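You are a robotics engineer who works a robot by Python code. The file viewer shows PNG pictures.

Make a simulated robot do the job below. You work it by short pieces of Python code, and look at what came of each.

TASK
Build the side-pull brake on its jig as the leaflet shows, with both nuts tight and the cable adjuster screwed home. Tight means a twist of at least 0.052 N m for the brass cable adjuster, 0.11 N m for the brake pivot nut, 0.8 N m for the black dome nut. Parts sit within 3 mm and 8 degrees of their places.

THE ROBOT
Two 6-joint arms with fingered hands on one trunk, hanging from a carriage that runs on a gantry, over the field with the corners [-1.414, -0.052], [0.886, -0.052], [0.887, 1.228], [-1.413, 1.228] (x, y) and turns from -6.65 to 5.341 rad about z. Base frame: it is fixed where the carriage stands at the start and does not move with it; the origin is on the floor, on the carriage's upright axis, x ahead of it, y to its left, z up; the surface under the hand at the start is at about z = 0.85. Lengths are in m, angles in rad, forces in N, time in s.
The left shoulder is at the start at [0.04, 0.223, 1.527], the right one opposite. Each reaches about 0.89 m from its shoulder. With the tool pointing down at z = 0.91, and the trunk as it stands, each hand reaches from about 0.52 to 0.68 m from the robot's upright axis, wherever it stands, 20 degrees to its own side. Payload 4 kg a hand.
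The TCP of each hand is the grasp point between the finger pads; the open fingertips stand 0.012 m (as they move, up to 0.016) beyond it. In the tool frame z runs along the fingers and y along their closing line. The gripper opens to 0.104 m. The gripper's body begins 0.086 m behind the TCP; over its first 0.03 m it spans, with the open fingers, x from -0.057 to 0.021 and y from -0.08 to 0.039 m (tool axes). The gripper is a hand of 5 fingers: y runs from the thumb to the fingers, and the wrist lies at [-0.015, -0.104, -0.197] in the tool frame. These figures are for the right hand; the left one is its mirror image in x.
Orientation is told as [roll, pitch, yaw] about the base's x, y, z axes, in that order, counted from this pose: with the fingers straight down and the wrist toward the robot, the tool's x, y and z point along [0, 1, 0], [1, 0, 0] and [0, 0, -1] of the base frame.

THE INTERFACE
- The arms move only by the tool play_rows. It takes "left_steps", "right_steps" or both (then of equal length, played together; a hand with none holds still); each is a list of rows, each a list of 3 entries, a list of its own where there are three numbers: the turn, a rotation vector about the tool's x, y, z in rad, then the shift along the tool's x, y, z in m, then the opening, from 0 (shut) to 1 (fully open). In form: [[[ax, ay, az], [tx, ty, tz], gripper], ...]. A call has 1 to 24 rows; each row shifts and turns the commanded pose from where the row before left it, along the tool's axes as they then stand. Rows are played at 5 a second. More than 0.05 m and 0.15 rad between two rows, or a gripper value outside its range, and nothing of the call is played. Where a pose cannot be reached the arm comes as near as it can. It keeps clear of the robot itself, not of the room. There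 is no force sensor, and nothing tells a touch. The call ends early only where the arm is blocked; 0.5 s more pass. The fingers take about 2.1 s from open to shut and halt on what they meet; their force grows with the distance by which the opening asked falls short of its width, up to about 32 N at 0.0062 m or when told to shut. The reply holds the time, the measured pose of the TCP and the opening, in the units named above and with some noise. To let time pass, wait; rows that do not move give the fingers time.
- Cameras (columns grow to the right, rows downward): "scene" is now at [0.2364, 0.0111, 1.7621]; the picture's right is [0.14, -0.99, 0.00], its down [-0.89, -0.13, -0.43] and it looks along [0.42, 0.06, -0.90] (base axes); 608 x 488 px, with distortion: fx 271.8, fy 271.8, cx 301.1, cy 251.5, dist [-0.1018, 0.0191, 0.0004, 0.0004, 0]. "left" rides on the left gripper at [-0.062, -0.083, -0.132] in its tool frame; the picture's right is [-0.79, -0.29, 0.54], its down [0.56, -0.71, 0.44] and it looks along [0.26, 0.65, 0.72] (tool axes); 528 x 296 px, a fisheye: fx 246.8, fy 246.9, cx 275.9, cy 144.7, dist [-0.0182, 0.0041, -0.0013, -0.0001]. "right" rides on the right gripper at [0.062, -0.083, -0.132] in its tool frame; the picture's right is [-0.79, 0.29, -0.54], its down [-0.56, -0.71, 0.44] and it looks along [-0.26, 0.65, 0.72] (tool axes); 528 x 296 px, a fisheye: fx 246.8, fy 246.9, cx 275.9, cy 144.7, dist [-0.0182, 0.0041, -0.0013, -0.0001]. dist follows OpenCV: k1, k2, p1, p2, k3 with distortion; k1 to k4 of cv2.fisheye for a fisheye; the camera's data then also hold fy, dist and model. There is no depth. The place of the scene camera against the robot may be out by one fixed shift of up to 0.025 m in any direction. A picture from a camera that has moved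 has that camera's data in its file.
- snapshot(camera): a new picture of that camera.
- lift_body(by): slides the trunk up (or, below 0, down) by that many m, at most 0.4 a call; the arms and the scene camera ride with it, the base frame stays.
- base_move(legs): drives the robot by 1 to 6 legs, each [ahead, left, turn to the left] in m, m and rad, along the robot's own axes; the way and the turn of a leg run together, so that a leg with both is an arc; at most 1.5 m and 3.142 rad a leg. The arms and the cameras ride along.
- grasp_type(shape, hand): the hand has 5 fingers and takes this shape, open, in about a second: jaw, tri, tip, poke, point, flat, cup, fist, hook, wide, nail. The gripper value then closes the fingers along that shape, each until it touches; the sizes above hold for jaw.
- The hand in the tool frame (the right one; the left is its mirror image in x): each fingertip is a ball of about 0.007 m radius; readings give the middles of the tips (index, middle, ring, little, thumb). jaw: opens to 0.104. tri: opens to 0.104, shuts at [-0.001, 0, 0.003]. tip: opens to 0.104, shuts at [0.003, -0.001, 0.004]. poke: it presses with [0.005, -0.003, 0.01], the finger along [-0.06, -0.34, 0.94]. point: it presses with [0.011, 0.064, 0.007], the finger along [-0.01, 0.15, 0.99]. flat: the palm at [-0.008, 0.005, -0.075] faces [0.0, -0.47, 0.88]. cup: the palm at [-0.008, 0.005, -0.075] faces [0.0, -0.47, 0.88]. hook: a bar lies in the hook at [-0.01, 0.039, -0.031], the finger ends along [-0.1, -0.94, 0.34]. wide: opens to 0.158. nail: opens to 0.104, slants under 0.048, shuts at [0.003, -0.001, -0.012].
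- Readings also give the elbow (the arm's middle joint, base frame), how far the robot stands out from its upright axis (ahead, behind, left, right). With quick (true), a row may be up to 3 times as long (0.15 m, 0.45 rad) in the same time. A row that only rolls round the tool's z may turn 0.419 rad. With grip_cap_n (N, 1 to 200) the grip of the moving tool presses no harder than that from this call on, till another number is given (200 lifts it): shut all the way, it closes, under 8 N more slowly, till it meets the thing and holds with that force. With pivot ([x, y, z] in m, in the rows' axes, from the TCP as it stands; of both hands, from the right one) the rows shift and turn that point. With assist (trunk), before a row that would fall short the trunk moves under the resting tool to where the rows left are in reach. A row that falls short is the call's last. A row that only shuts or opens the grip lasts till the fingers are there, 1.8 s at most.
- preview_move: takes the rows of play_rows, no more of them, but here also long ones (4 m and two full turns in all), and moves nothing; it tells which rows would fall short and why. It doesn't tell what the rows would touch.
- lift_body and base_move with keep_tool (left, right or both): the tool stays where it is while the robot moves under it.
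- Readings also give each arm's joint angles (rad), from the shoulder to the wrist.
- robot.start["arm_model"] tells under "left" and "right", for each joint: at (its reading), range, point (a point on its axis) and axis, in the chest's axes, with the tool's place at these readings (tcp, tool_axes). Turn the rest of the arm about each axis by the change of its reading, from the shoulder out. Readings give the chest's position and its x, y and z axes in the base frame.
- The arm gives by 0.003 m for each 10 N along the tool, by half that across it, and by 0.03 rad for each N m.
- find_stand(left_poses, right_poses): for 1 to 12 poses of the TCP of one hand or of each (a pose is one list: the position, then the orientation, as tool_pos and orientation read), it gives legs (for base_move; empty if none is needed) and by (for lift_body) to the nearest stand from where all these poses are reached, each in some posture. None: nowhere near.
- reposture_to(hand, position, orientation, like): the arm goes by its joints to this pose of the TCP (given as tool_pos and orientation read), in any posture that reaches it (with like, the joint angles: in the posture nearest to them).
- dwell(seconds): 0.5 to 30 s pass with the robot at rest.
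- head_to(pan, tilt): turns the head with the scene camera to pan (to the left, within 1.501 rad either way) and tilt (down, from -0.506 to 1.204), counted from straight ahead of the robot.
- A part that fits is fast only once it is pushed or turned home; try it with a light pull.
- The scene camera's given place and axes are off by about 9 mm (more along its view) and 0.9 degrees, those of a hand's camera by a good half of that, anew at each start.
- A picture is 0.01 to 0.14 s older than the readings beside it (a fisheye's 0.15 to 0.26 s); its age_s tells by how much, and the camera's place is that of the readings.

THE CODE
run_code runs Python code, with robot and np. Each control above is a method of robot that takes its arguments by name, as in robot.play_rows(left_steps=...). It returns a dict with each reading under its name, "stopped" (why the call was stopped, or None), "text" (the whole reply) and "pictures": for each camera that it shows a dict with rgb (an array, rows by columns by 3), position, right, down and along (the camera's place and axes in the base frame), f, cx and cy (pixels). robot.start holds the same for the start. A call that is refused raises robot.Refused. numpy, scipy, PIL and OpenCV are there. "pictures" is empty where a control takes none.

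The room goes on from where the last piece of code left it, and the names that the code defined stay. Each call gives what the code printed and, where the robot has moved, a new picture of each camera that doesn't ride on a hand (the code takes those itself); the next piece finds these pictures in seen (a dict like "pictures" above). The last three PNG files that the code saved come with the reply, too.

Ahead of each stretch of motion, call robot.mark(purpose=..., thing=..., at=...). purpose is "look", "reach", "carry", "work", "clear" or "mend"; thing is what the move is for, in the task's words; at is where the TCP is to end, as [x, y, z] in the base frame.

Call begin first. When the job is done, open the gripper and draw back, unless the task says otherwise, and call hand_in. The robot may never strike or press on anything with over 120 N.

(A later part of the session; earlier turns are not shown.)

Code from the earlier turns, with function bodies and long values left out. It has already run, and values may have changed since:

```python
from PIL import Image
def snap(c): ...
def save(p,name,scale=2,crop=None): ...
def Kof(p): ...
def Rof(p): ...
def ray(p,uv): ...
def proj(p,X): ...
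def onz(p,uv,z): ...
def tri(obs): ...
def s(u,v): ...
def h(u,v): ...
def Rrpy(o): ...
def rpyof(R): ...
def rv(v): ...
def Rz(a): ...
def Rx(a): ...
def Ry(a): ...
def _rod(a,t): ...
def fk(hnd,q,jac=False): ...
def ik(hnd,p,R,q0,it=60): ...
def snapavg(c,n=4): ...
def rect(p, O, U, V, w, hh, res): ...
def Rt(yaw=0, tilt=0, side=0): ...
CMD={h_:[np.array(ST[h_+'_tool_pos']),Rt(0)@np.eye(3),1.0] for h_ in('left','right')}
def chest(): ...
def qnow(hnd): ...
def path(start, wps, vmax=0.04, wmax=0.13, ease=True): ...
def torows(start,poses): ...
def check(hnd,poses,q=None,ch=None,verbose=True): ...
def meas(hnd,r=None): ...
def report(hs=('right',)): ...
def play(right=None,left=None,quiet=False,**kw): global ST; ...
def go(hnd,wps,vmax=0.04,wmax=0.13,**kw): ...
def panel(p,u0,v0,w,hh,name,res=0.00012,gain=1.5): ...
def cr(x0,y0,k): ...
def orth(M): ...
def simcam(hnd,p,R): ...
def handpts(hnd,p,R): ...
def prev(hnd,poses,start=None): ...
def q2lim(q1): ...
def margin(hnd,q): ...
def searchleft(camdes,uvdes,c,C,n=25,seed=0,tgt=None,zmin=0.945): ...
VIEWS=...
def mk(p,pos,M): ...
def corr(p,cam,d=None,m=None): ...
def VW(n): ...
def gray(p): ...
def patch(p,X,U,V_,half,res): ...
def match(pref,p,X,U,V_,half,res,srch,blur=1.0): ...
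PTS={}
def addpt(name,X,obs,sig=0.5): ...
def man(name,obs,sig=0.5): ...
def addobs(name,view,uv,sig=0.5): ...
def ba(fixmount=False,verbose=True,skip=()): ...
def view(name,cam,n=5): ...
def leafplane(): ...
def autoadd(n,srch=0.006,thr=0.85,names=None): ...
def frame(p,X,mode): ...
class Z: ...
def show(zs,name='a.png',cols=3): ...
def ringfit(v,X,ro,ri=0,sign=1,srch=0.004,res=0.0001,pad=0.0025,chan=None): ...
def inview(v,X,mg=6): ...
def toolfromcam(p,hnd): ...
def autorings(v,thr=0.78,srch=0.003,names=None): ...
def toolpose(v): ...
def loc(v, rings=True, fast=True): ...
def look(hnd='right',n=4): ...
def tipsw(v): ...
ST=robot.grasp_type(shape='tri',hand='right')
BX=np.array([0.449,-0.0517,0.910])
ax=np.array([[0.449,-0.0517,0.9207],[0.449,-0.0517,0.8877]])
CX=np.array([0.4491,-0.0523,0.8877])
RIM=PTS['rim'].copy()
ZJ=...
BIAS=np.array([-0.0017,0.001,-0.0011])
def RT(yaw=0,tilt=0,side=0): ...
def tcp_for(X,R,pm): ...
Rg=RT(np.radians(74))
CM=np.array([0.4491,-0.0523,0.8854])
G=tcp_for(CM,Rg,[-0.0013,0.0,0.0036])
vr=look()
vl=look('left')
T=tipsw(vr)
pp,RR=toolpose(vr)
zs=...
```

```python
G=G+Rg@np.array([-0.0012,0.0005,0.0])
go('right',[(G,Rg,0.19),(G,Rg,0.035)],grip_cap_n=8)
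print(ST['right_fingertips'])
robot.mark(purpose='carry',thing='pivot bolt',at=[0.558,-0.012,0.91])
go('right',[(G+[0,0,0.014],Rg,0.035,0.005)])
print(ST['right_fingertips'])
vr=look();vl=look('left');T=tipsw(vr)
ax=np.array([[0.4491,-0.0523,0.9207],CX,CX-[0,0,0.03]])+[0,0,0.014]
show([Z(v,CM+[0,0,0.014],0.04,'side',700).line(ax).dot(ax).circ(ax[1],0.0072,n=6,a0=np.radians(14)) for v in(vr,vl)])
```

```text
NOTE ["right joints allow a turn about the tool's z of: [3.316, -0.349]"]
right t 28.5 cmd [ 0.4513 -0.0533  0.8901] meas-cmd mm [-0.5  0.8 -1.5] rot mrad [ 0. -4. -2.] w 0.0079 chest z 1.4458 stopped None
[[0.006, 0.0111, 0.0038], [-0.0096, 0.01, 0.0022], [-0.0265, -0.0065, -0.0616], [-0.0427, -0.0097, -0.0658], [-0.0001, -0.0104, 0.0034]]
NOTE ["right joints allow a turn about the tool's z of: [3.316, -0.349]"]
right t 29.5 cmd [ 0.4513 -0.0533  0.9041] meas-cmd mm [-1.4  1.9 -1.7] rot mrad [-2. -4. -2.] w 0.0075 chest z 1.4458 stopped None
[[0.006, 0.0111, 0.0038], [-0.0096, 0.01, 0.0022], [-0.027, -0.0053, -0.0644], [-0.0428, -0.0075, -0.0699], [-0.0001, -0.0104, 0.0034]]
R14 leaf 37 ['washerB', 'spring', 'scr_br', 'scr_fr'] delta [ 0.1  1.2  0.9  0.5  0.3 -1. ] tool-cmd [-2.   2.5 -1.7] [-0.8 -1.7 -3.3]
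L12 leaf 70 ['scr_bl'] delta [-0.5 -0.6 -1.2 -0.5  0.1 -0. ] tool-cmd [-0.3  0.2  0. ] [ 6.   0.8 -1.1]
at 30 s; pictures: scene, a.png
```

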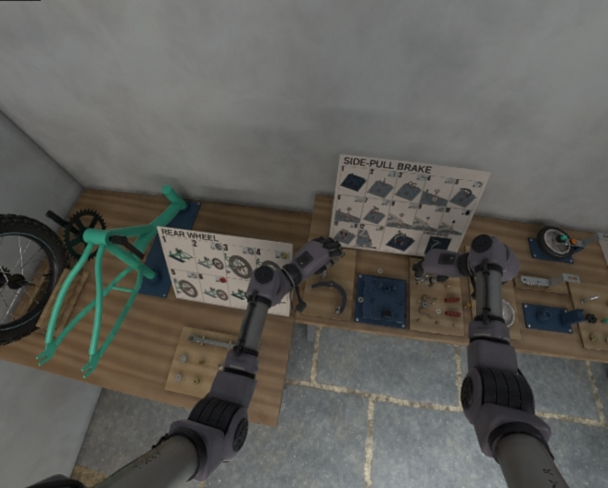

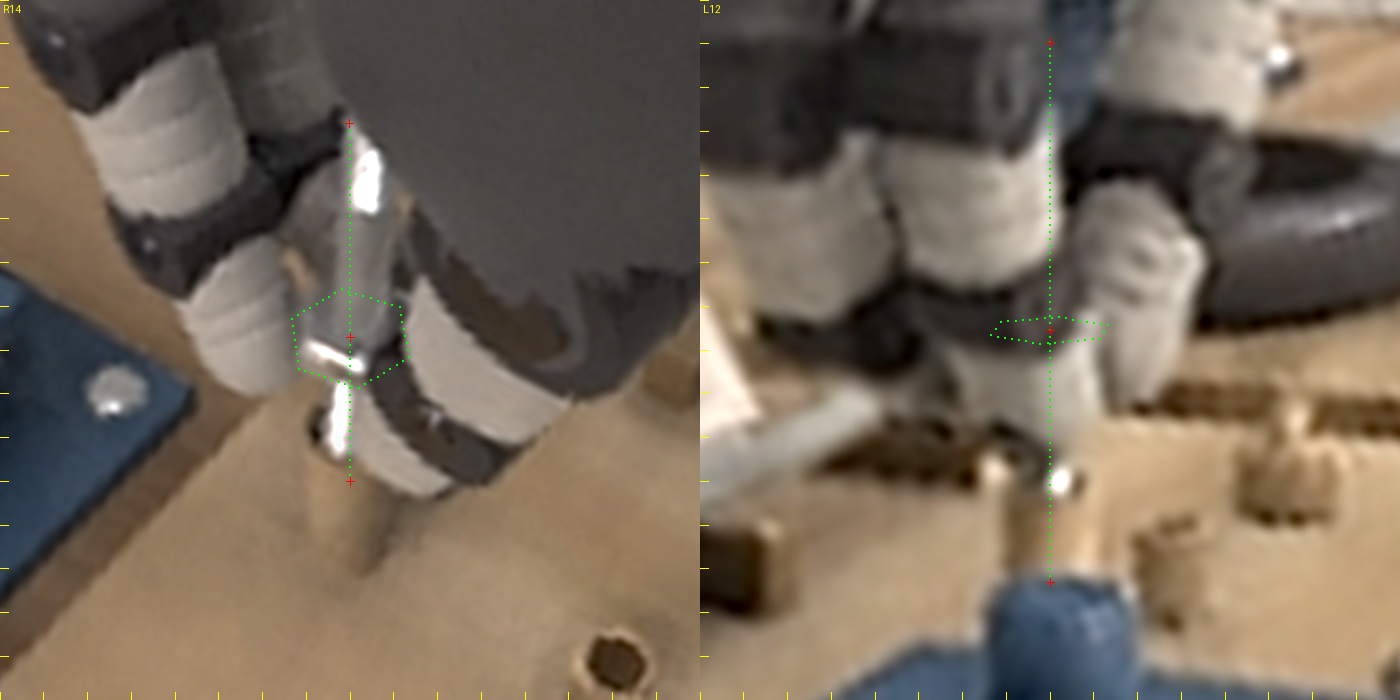

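```python
Rj=RT(np.radians(60))
H=tcp_for([RIM[0],RIM[1],0.936],Rj,[-0.0013,0,0.0036])
go('right',[(G+[0,0,0.036],Rg,None,0.008),(G+[0.012,0.004,0.056],Rg,None,0.015),(H+[-0.02,-0.006,0.006],Rj,None,0.028),(H,Rj,None,0.012)])
print(ST['right_fingertips'])
vr=look();vl=look('left');T=tipsw(vr)
ax=np.array([[RIM[0],RIM[1],z] for z in(0.97,0.936,0.906,RIM[2])])
ZB=[Z(v,[RIM[0],RIM[1],0.922],0.04,'side',800).line(ax).dot(ax).circ(RIM,0.011) for v in(vr,vl)];show(ZB)
```

```text
NOTE ["right joints allow a turn about the tool's z of: [0.698, -2.094]"]
right t 32.0 cmd [ 0.5571 -0.012   0.9407] meas-cmd mm [-0.4  0.2 -1. ] rot mrad [1. 4. 1.] w 0.0045 chest z 1.4458 stopped None
[[0.0064, 0.0077, 0.0034], [-0.0093, 0.0078, 0.0042], [-0.0269, -0.0054, -0.0637], [-0.0424, -0.0088, -0.0695], [-0.0001, -0.0092, 0.0023]]
R15 leaf 11 ['scr_br'] delta [ 1.9 -1.2  0.1  0.9 -0.6 -0.9] tool-cmd [-0.4  1.7 -0.5] [ 1.6  0.5 -1.7]
L13 leaf 69 ['scr_bl'] delta [-0.7 -1.5 -1.1  0.2  0.1 -0.2] tool-cmd [ 0.3  0.2 -0.2] [ 5.7  0.1 -0.9]
at 32 s; pictures: scene, a.png
```

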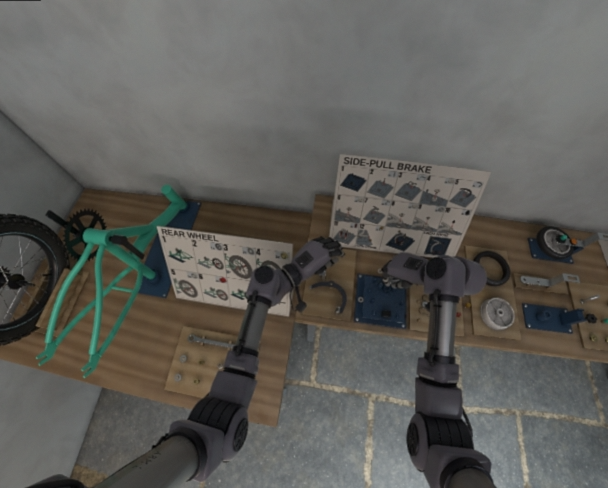

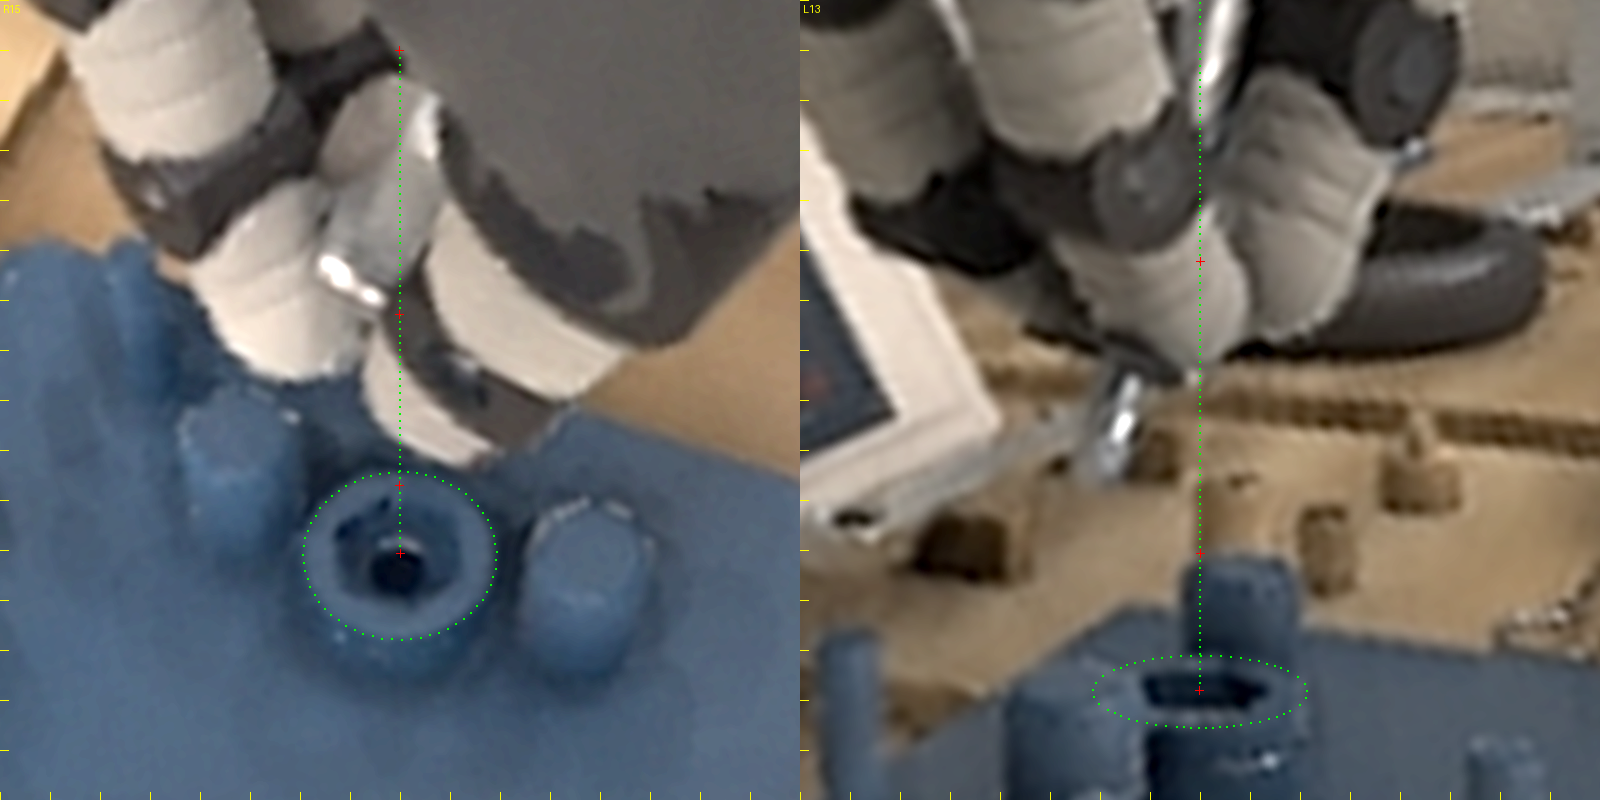

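```python
def planeof(z,a,b):
    c_=z.p['position'];n=np.cross(z.pt3(*a)-c_,z.pt3(*b)-c_);n/=np.linalg.norm(n);return c_,n
def axis2(p1,p2,zref):
    d=np.cross(p1[1],p2[1]);d/=np.linalg.norm(d);d*=np.sign(d[2])
    X=np.linalg.solve(np.array([p1[1],p2[1],[0,0,1]]),np.array([p1[0]@p1[1],p2[0]@p2[1],zref]));return X,d
def onaxis(z,uv,X,d):
    c_=z.p['position'];r=z.pt3(*uv)-c_;t=np.linalg.lstsq(np.c_[d,-r],c_-X,rcond=None)[0];return X+d*t[0]
X,d=axis2(planeof(ZB[0],(372,250),(422,125)),planeof(ZB[1],(303,478),(418,20)),0.94)
tip=onaxis(ZB[1],(303,478),X,d);col=onaxis(ZB[0],(372,250),X,d);print(X,d,np.degrees(np.arccos(d[2])),tip,col,np.linalg.norm(col-tip))
def drawbolt(z,col,d,a0=0):
    U=np.cross([0,1,0],d);U/=np.linalg.norm(U);R=np.c_[U,np.cross(d,U),d]
    z.circ(col,0.0074,R=R,n=6,a0=a0).circ(col+0.033*d,0.003,R=R,n=12).circ(col-0.029*d,0.003,R=R,n=12)
    w=np.cross(d,col-z.p['position']);w/=np.linalg.norm(w)
    for s_ in(-1,1):z.line(np.array([col+0.033*d,col-0.029*d])+s_*0.003*w)
    return z
ZC=[drawbolt(Z(v,col,0.04,'side',800),col,d) for v in(vr,vl)];show(ZC)
```

```text
[ 0.5587 -0.014   0.94  ] [-0.2585  0.1552  0.9535] 17.544726294346226 [ 0.5653 -0.0179  0.9159] [ 0.5581 -0.0136  0.9423] 0.02772180121336439
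at 32 s; pictures: a.png
```

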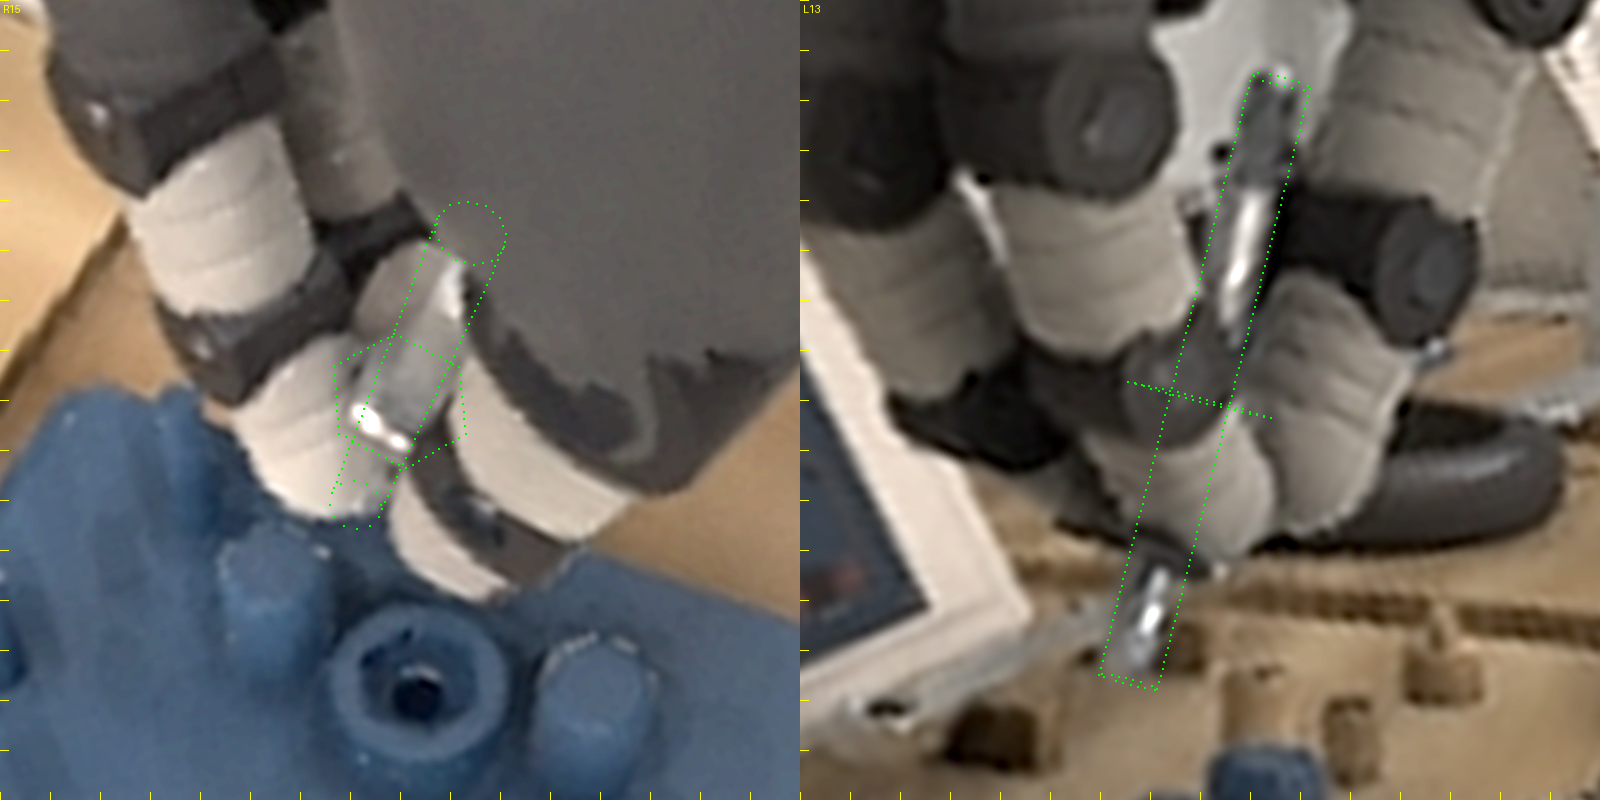

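```python
def rot_to(a,b):
    v=np.cross(a,b);n=np.linalg.norm(v);return rv(v/max(n,1e-12)*np.arctan2(n,a@b))
def movepart(Xnow,Xnew,dR=np.eye(3),hnd='right',v=None):
    # commanded pose that carries a held point from Xnow to Xnew while turning by dR (base axes)
    p,R,g=CMD[hnd];b=(toolpose(v)[0]-VIEWS[v][1]['cmd'][0]) if v else BIAS
    return np.array(Xnew)+dR@(p+b-Xnow)-b,dR@R
dR=rot_to(d,np.array([0,0,1.]))
p1,R1_=movepart(col,[RIM[0],RIM[1],0.928],dR,v=vr)
print(prev('right',[(p1,R1_,0.035),(p1-[0,0,0.022],R1_,0.035)]))
go('right',[(p1,R1_,None)],wmax=0.07)
print(ST['right_fingertips'])
vr=look();vl=look('left')
col=np.array([RIM[0],RIM[1],0.928]);d=np.array([0,0,1.])
ZC=[drawbolt(Z(v,col-[0,0,0.008],0.04,'side',800),col,d).circ(RIM,0.011) for v in(vr,vl)];show(ZC)
```

```text
every row is in reach
NOTE ["right joints allow a turn about the tool's z of: [0.349, -1.047]"]
right t 33.5 cmd [ 0.5533 -0.0102  0.9273] meas-cmd mm [-0.9  1.  -1.3] rot mrad [ 2. -1. -3.] w 0.0017 chest z 1.4458 stopped None
[[0.0062, 0.0063, 0.0034], [-0.0093, 0.0078, 0.0042], [-0.0268, -0.0058, -0.0598], [-0.0416, -0.0091, -0.0674], [0.0004, -0.0078, 0.0024]]
R16 leaf 19 ['scr_bl'] delta [-0.5 -0.5 -0.3  0.1 -1.1 -0.4] tool-cmd [-1.3  1.8 -1.1] [ 3.  -0.4 -4.3]
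L14 leaf 66 ['scr_bl'] delta [-1.6 -0.1  0.2 -0.7 -1.1  1. ] tool-cmd [0.5 0.5 0.1] [4.8 0.8 0. ]
at 33 s; pictures: scene, a.png
```

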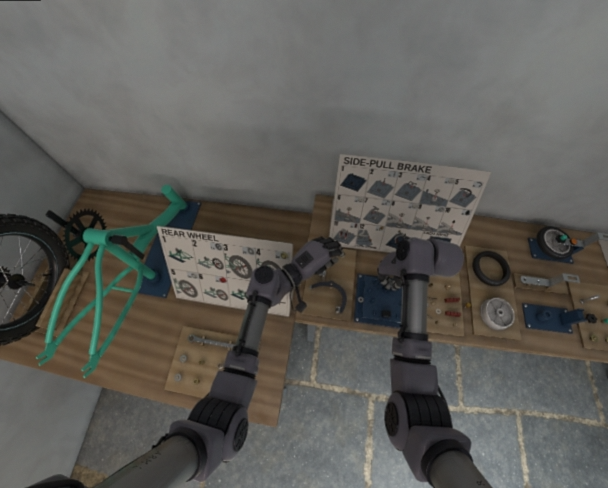

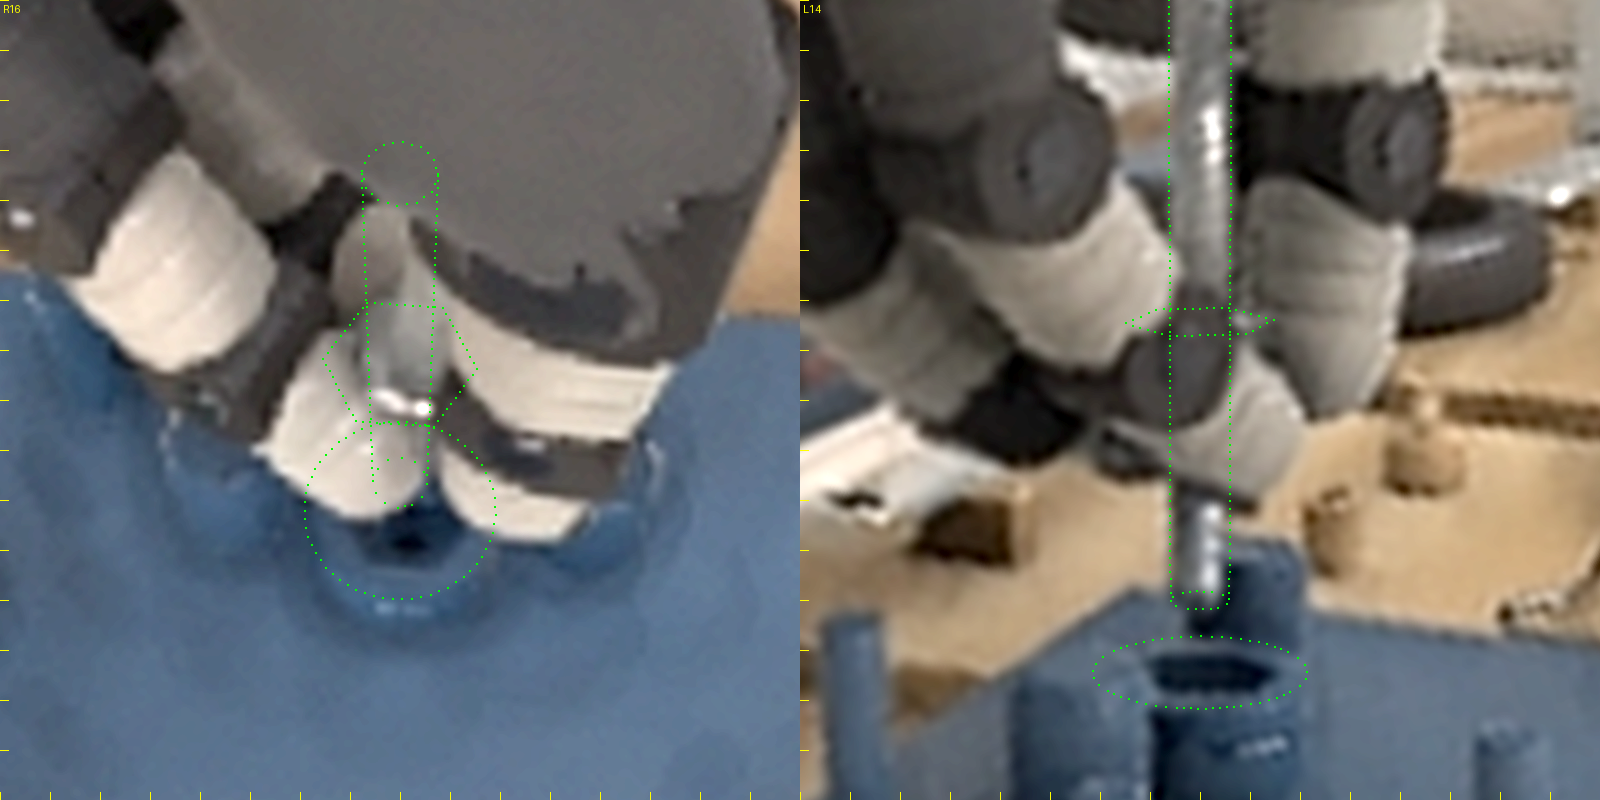

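```python
def rawcmp(vs,box,k=12,name='a.png',g=2.0):
    w,hh=(box[2]-box[0])*k,(box[3]-box[1])*k;im=Image.new('RGB',(w*len(vs),hh))
    for i,v in enumerate(vs):
        a=np.clip(VIEWS[v][1]['rgb'].astype(float)*g,0,255).astype(np.uint8)
        im.paste(Image.fromarray(a).crop(box).resize((w,hh),Image.BICUBIC),(i*w,0))
    im.save(name)
rawcmp(['R14','R15','R16'],(255,165,315,230),10,g=1.6)
```

```text
at 33 s; pictures: a.png
```

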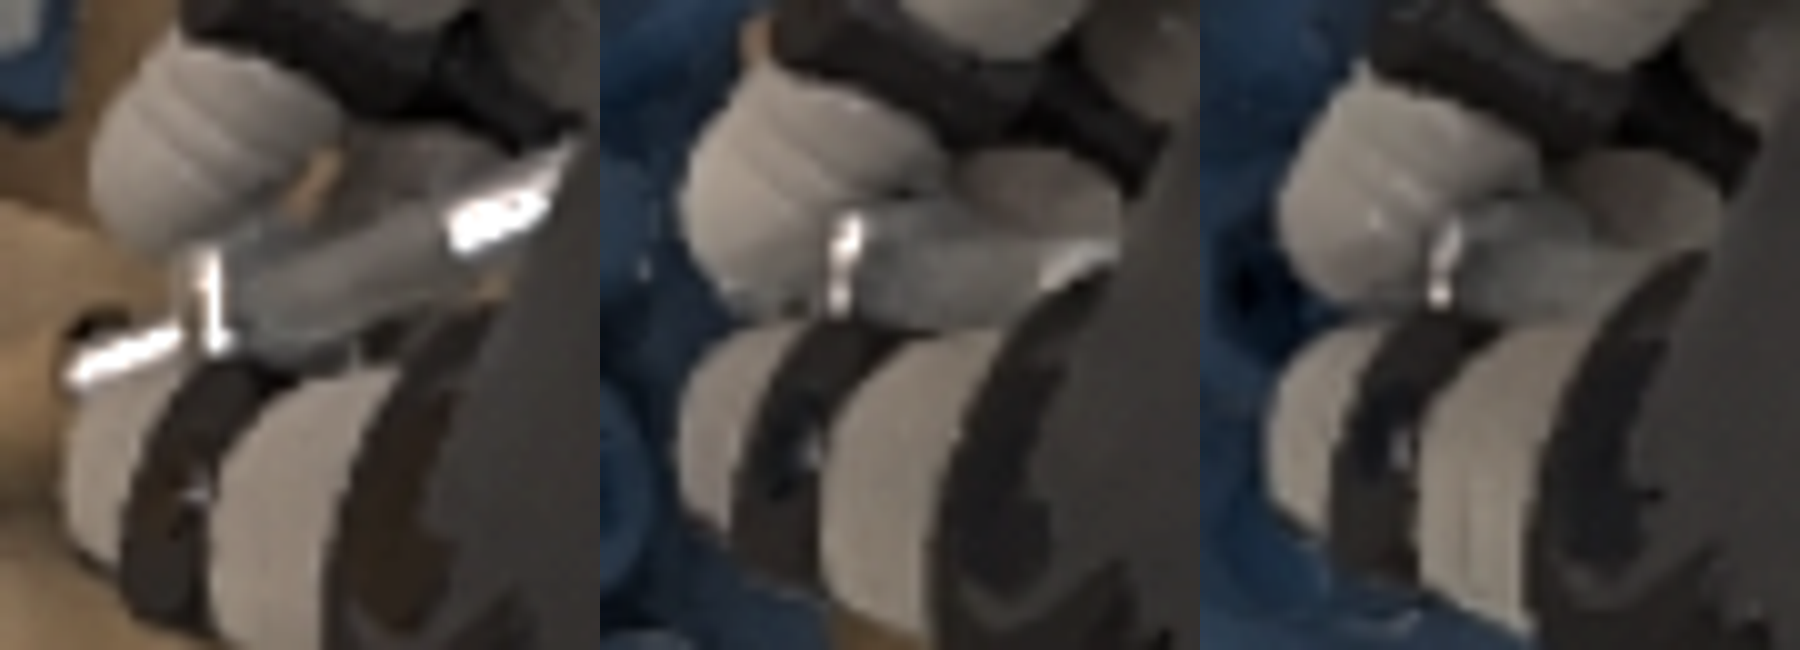

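```python
go('right',[(p1-[0,0,0.0205],R1_,None,0.005)])
print(ST['right_fingertips'])
vr=look();vl=look('left')
col=np.array([RIM[0],RIM[1],0.9075])
ZC=[drawbolt(Z(v,col+[0,0,0.004],0.04,'side',800),col,d).circ(RIM,0.011) for v in(vr,vl)];show(ZC)
```

```text
NOTE ["right joints allow a turn about the tool's z of: [0.349, -1.047]"]
right t 34.8 cmd [ 0.5533 -0.0102  0.9068] meas-cmd mm [-0.1 -0.4 -0.5] rot mrad [ 0. -0. -2.] w 0.0027 chest z 1.4459 stopped None
[[0.0063, 0.0063, 0.0028], [-0.0093, 0.0078, 0.0042], [-0.0262, -0.0072, -0.0576], [-0.0415, -0.0109, -0.0632], [-0.0008, -0.0081, 0.0037]]
R17 leaf 17 [] delta [ 2.1  0.1  0.8  0.4  0.3 -1. ] tool-cmd [-0.6  1.1 -0.3] [ 4.7 -0.4 -1.9]
L15 leaf 60 ['scr_bl'] delta [-0.6  0.1 -0.6 -1.  -0.7  0.7] tool-cmd [ 0.2  0.7 -0.1] [ 5.6  0.9 -0.9]
at 35 s; pictures: scene, a.png
```

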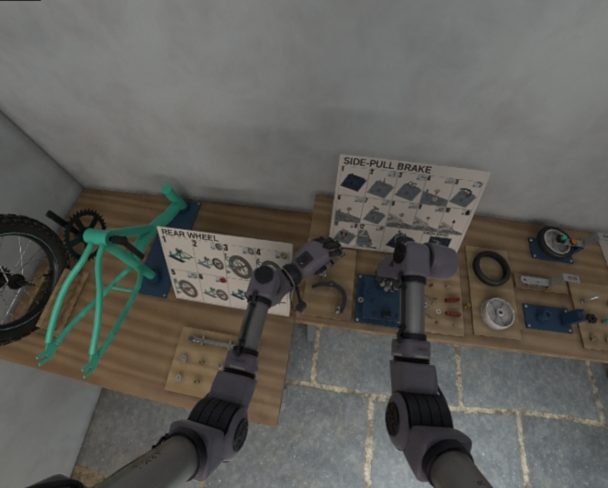

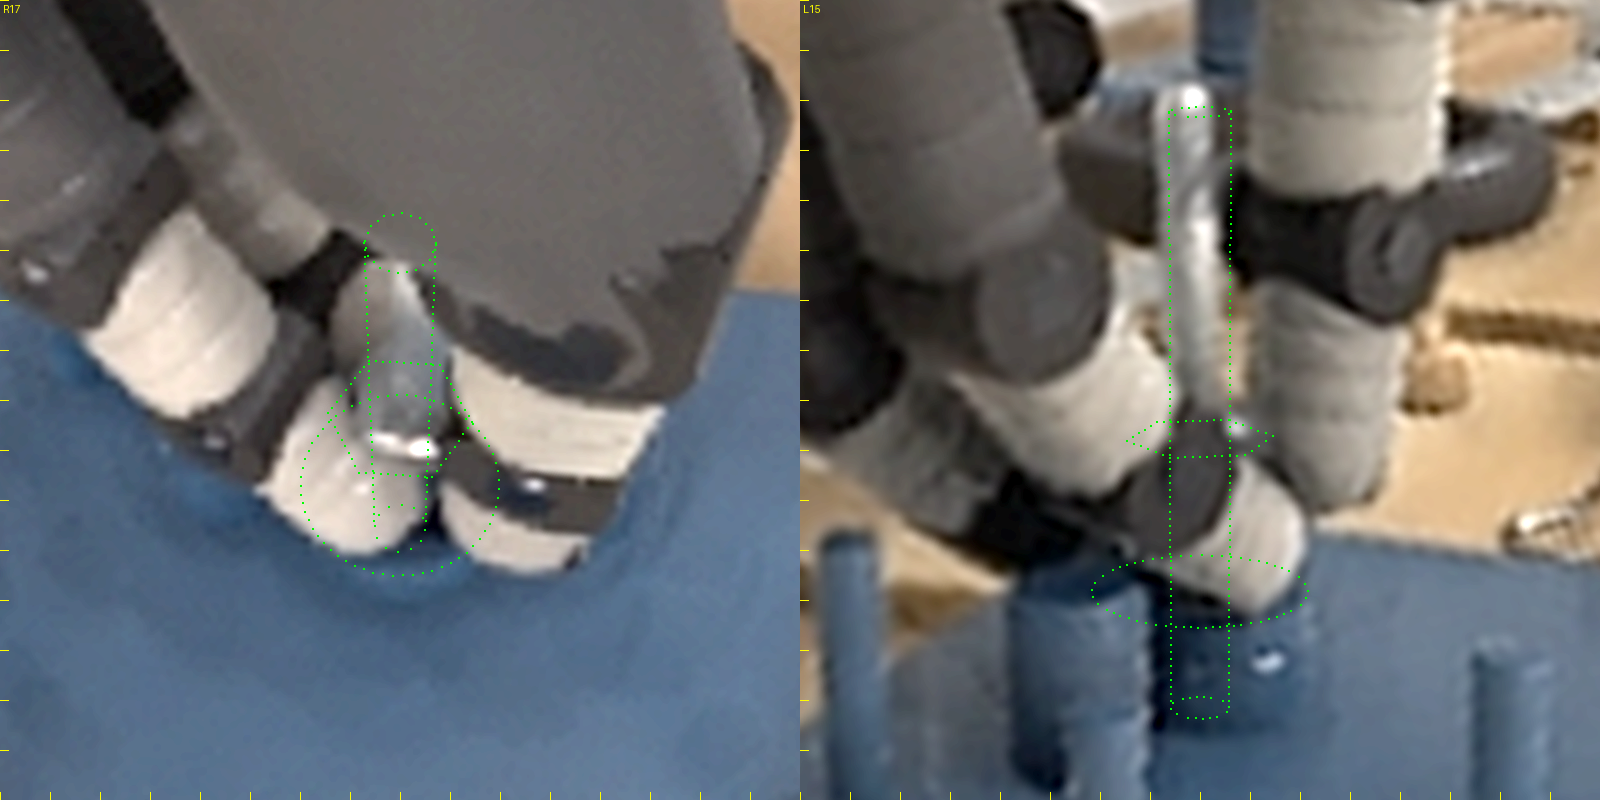

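```python
robot.mark(purpose='clear',thing='pivot bolt',at=[0.557,-0.012,0.93])
p2,R2_=movepart(col,col+[0,0,0.003],dR.T,v=vr)
po=path(CMD['right'],[(p2,R2_,0.2)],wmax=0.11)
po=[(a,b,g_) for (a,b,_),g_ in zip(po,(0.13,0.19,0.2))]
po+=path(po[-1],[(p2+[0,0,0.004],R2_,0.2,0.002)])
play(right=po)
print(ST['right_fingertips'])
vr=look();vl=look('left')
col=np.array([RIM[0],RIM[1],RIM[2]])
ZC=[drawbolt(Z(v,col+[0,0,0.012],0.035,'side',800),col,d).circ(RIM,0.011) for v in(vr,vl)];show(ZC)
```

```text
NOTE ["right joints allow a turn about the tool's z of: [0.873, -1.571]"]
right t 36.2 cmd [ 0.5537 -0.0104  0.9129] meas-cmd mm [-1.2  1.5  1. ] rot mrad [ 2.  4. -0.] w 0.0211 chest z 1.4458 stopped None
[[0.0075, 0.0177, 0.0044], [-0.0099, 0.0173, 0.0037], [-0.0263, -0.0069, -0.0547], [-0.0421, -0.0103, -0.062], [0.0002, -0.0171, 0.0027]]
R18 leaf 15 ['scr_br'] delta [ 3.3 -0.2  1.6  1.1  0.3 -1.3] tool-cmd [-1.4  1.4 -1.3] [4.9 2.9 1.4]
L16 leaf 66 ['scr_bl'] delta [-0.8  0.1 -0.7 -1.  -0.8  0.8] tool-cmd [ 0.1  0.7 -0.1] [ 5.5  1.  -1. ]
at 36 s; pictures: scene, a.png
```

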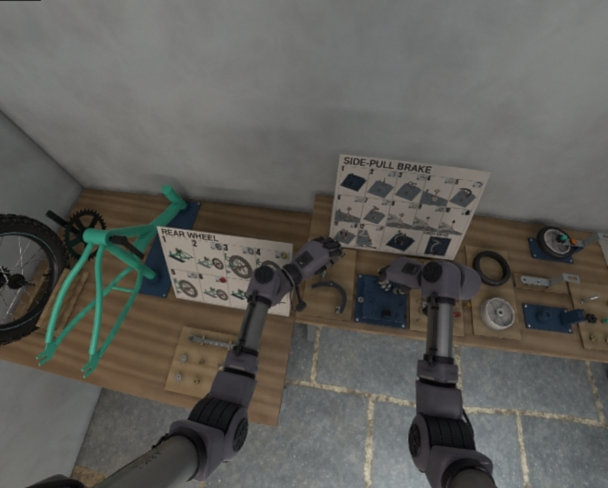

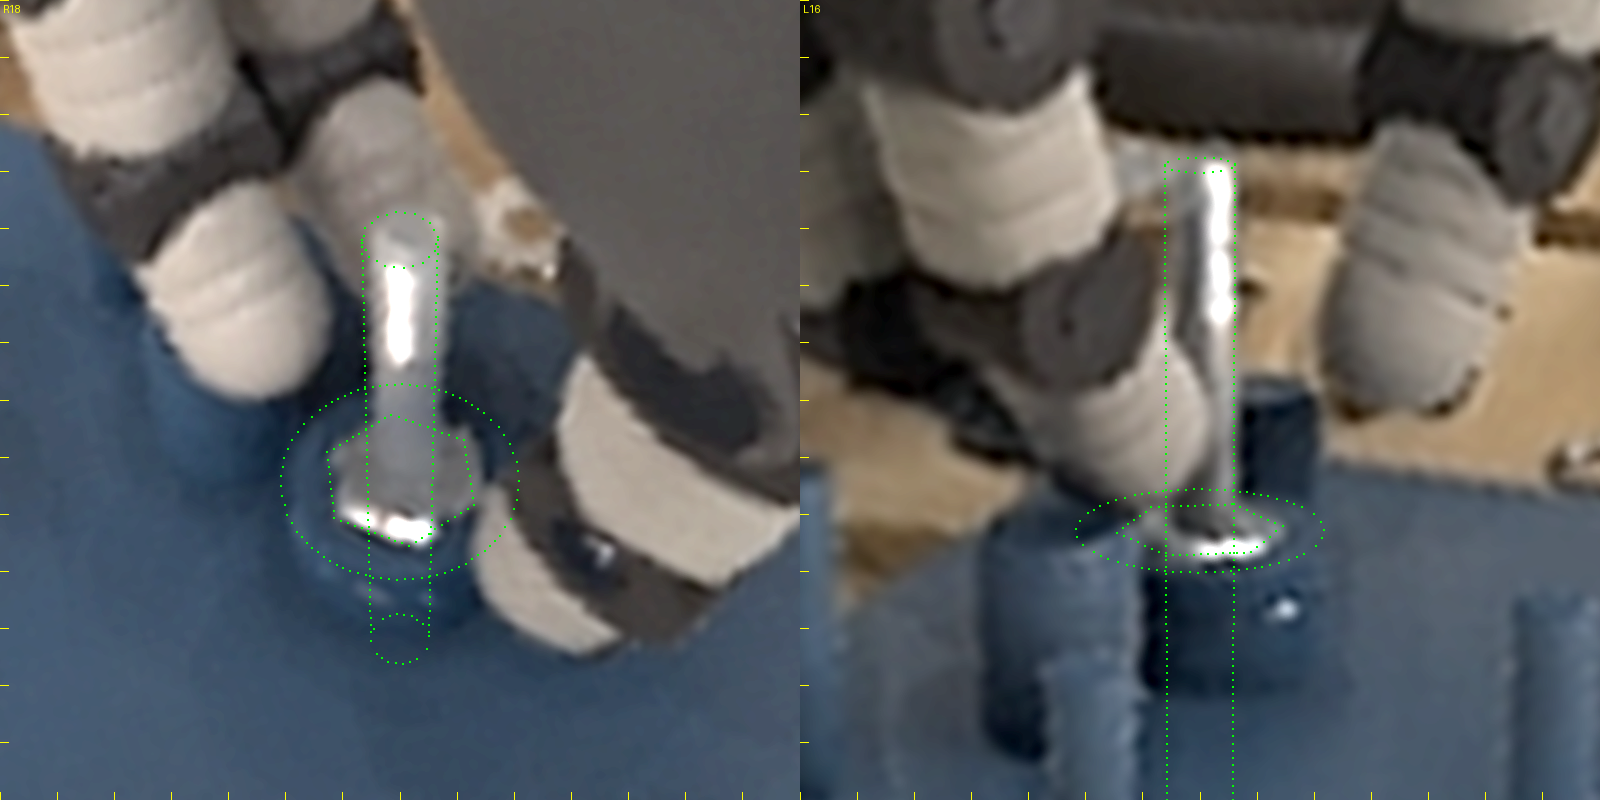

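```python
SP=PTS['spring'].copy()
show([Z(v,SP+[0,0.01,0],0.05,m,800) for v,m in(('R5','top'),('R12','top'),('R13','top'),('L2','side'))],'a.png',2)
show([Z('R13',SP,0.02,'side',600),Z('R9',SP,0.02,'side',600),Z('L2',SP,0.02,'side',600)],'b.png')
save(VIEWS['R18'][1],'r.png',2.5)
```

```text
at 36 s; pictures: a.png, b.png, r.png
```

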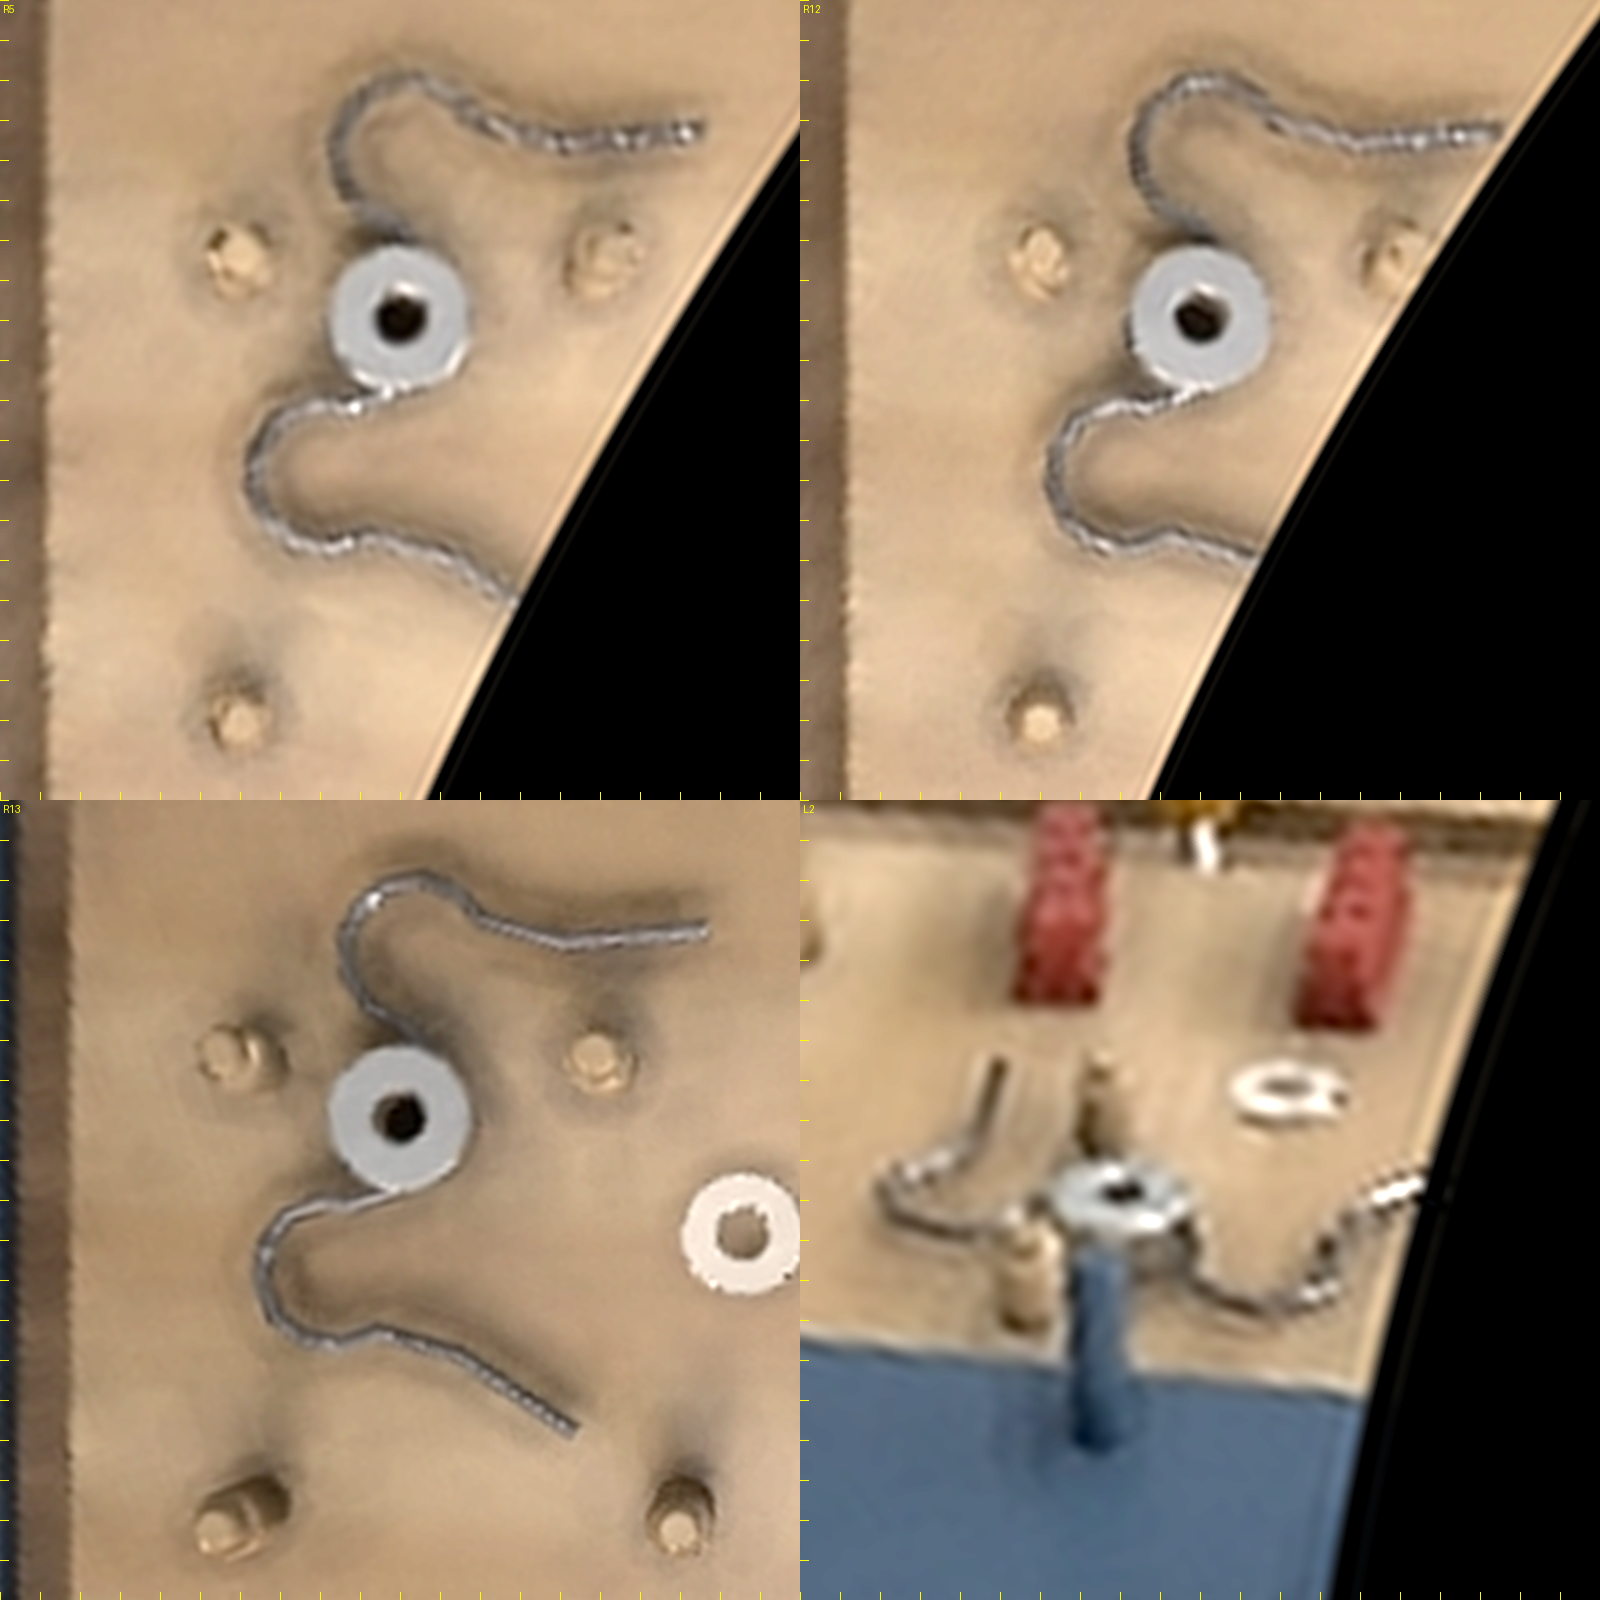

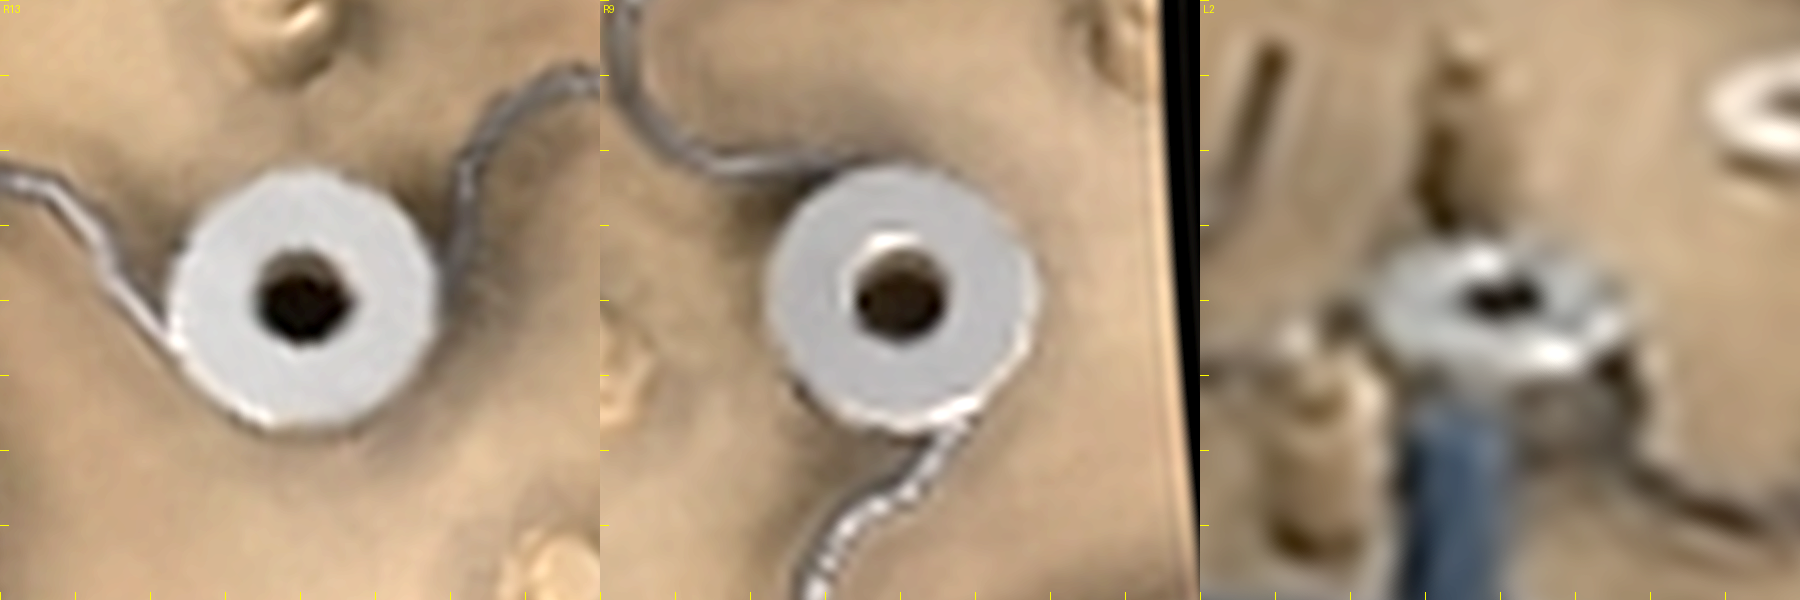

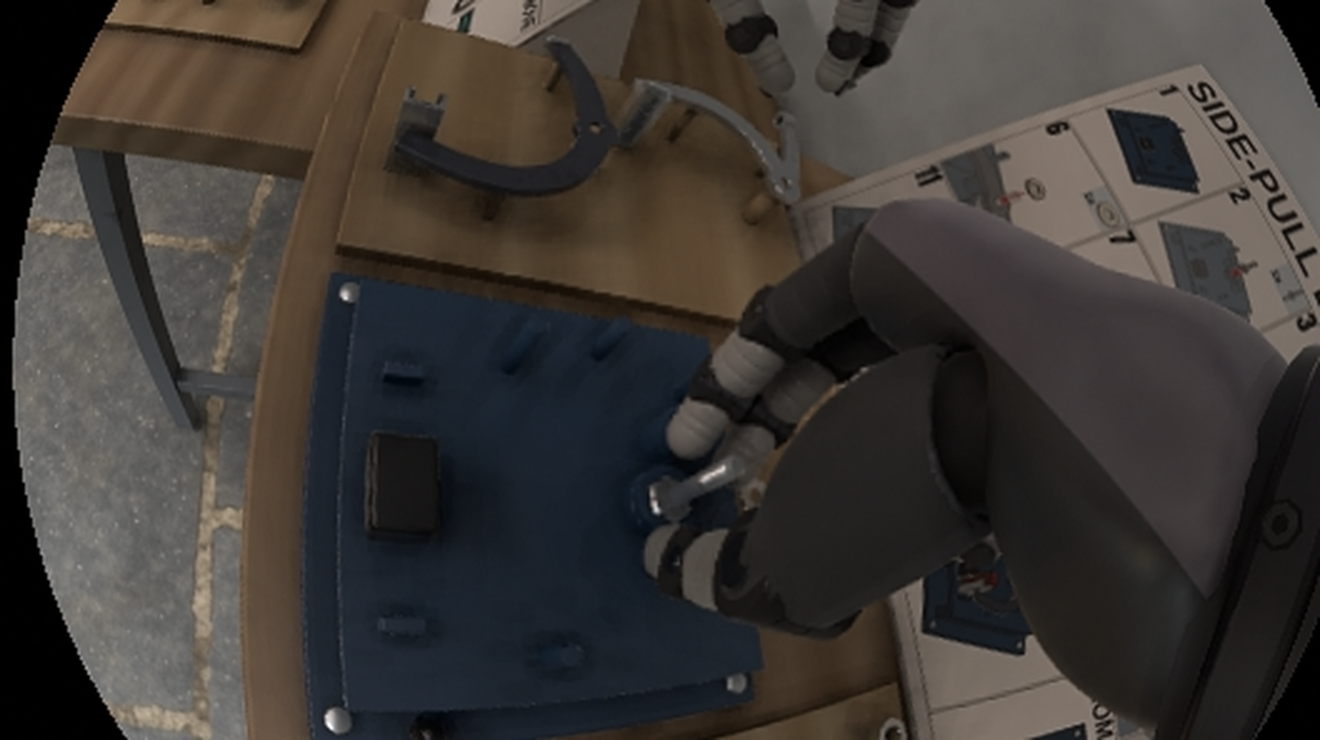

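```python
BIAS=np.array([-0.0012,0.0014,-0.001])
Rj=RT(np.radians(60));IT=np.array([0.0075,0.0177,0.0044])
A=tcp_for([RIM[0],RIM[1],0.9375],Rj,IT);B=tcp_for([RIM[0],RIM[1],0.9282],Rj,IT)
robot.mark(purpose='work',thing='pivot bolt',at=B.round(4).tolist())
p0=CMD['right'][0]
go('right',[([p0[0],p0[1],A[2]],Rj,None,0.015),(A,Rj,None,0.012),(B+[0,0,0.003],Rj,None,0.004),(B,Rj,None,0.0016)])
print(ST['right_fingertips'])
vr=look();vl=look('left');T=tipsw(vr)
ZC=[drawbolt(Z(v,col+[0,0,0.02],0.035,'side',700),col,d).circ(RIM,0.011).ball(T[0],0.007) for v in(vr,vl)];show(ZC)
```

```text
NOTE ["right joints allow a turn about the tool's z of: [1.047, -2.094]"]
right t 38.5 cmd [ 0.5369 -0.0112  0.9336] meas-cmd mm [-0.2 -0.5  5.8] rot mrad [-5. -6.  3.] w 0.0211 chest z 1.4459 stopped None
[[0.0069, 0.0159, 0.0025], [-0.0099, 0.0173, 0.0037], [-0.0263, -0.0069, -0.0547], [-0.0421, -0.0103, -0.062], [0.0002, -0.0171, 0.0027]]
R19 leaf 17 ['scr_br'] delta [ 0.1 -0.8  0.1  0.4  0.2 -0.1] tool-cmd [-0.5 -0.3  4. ] [-2.7 -6.4  1.2]
L17 leaf 71 ['scr_bl'] delta [-1.9  0.9 -1.9 -0.8 -0.   1.1] tool-cmd [-0.2 -0.4 -0.5] [ 3.1  1.9 -0.6]
at 38 s; pictures: scene, a.png
```

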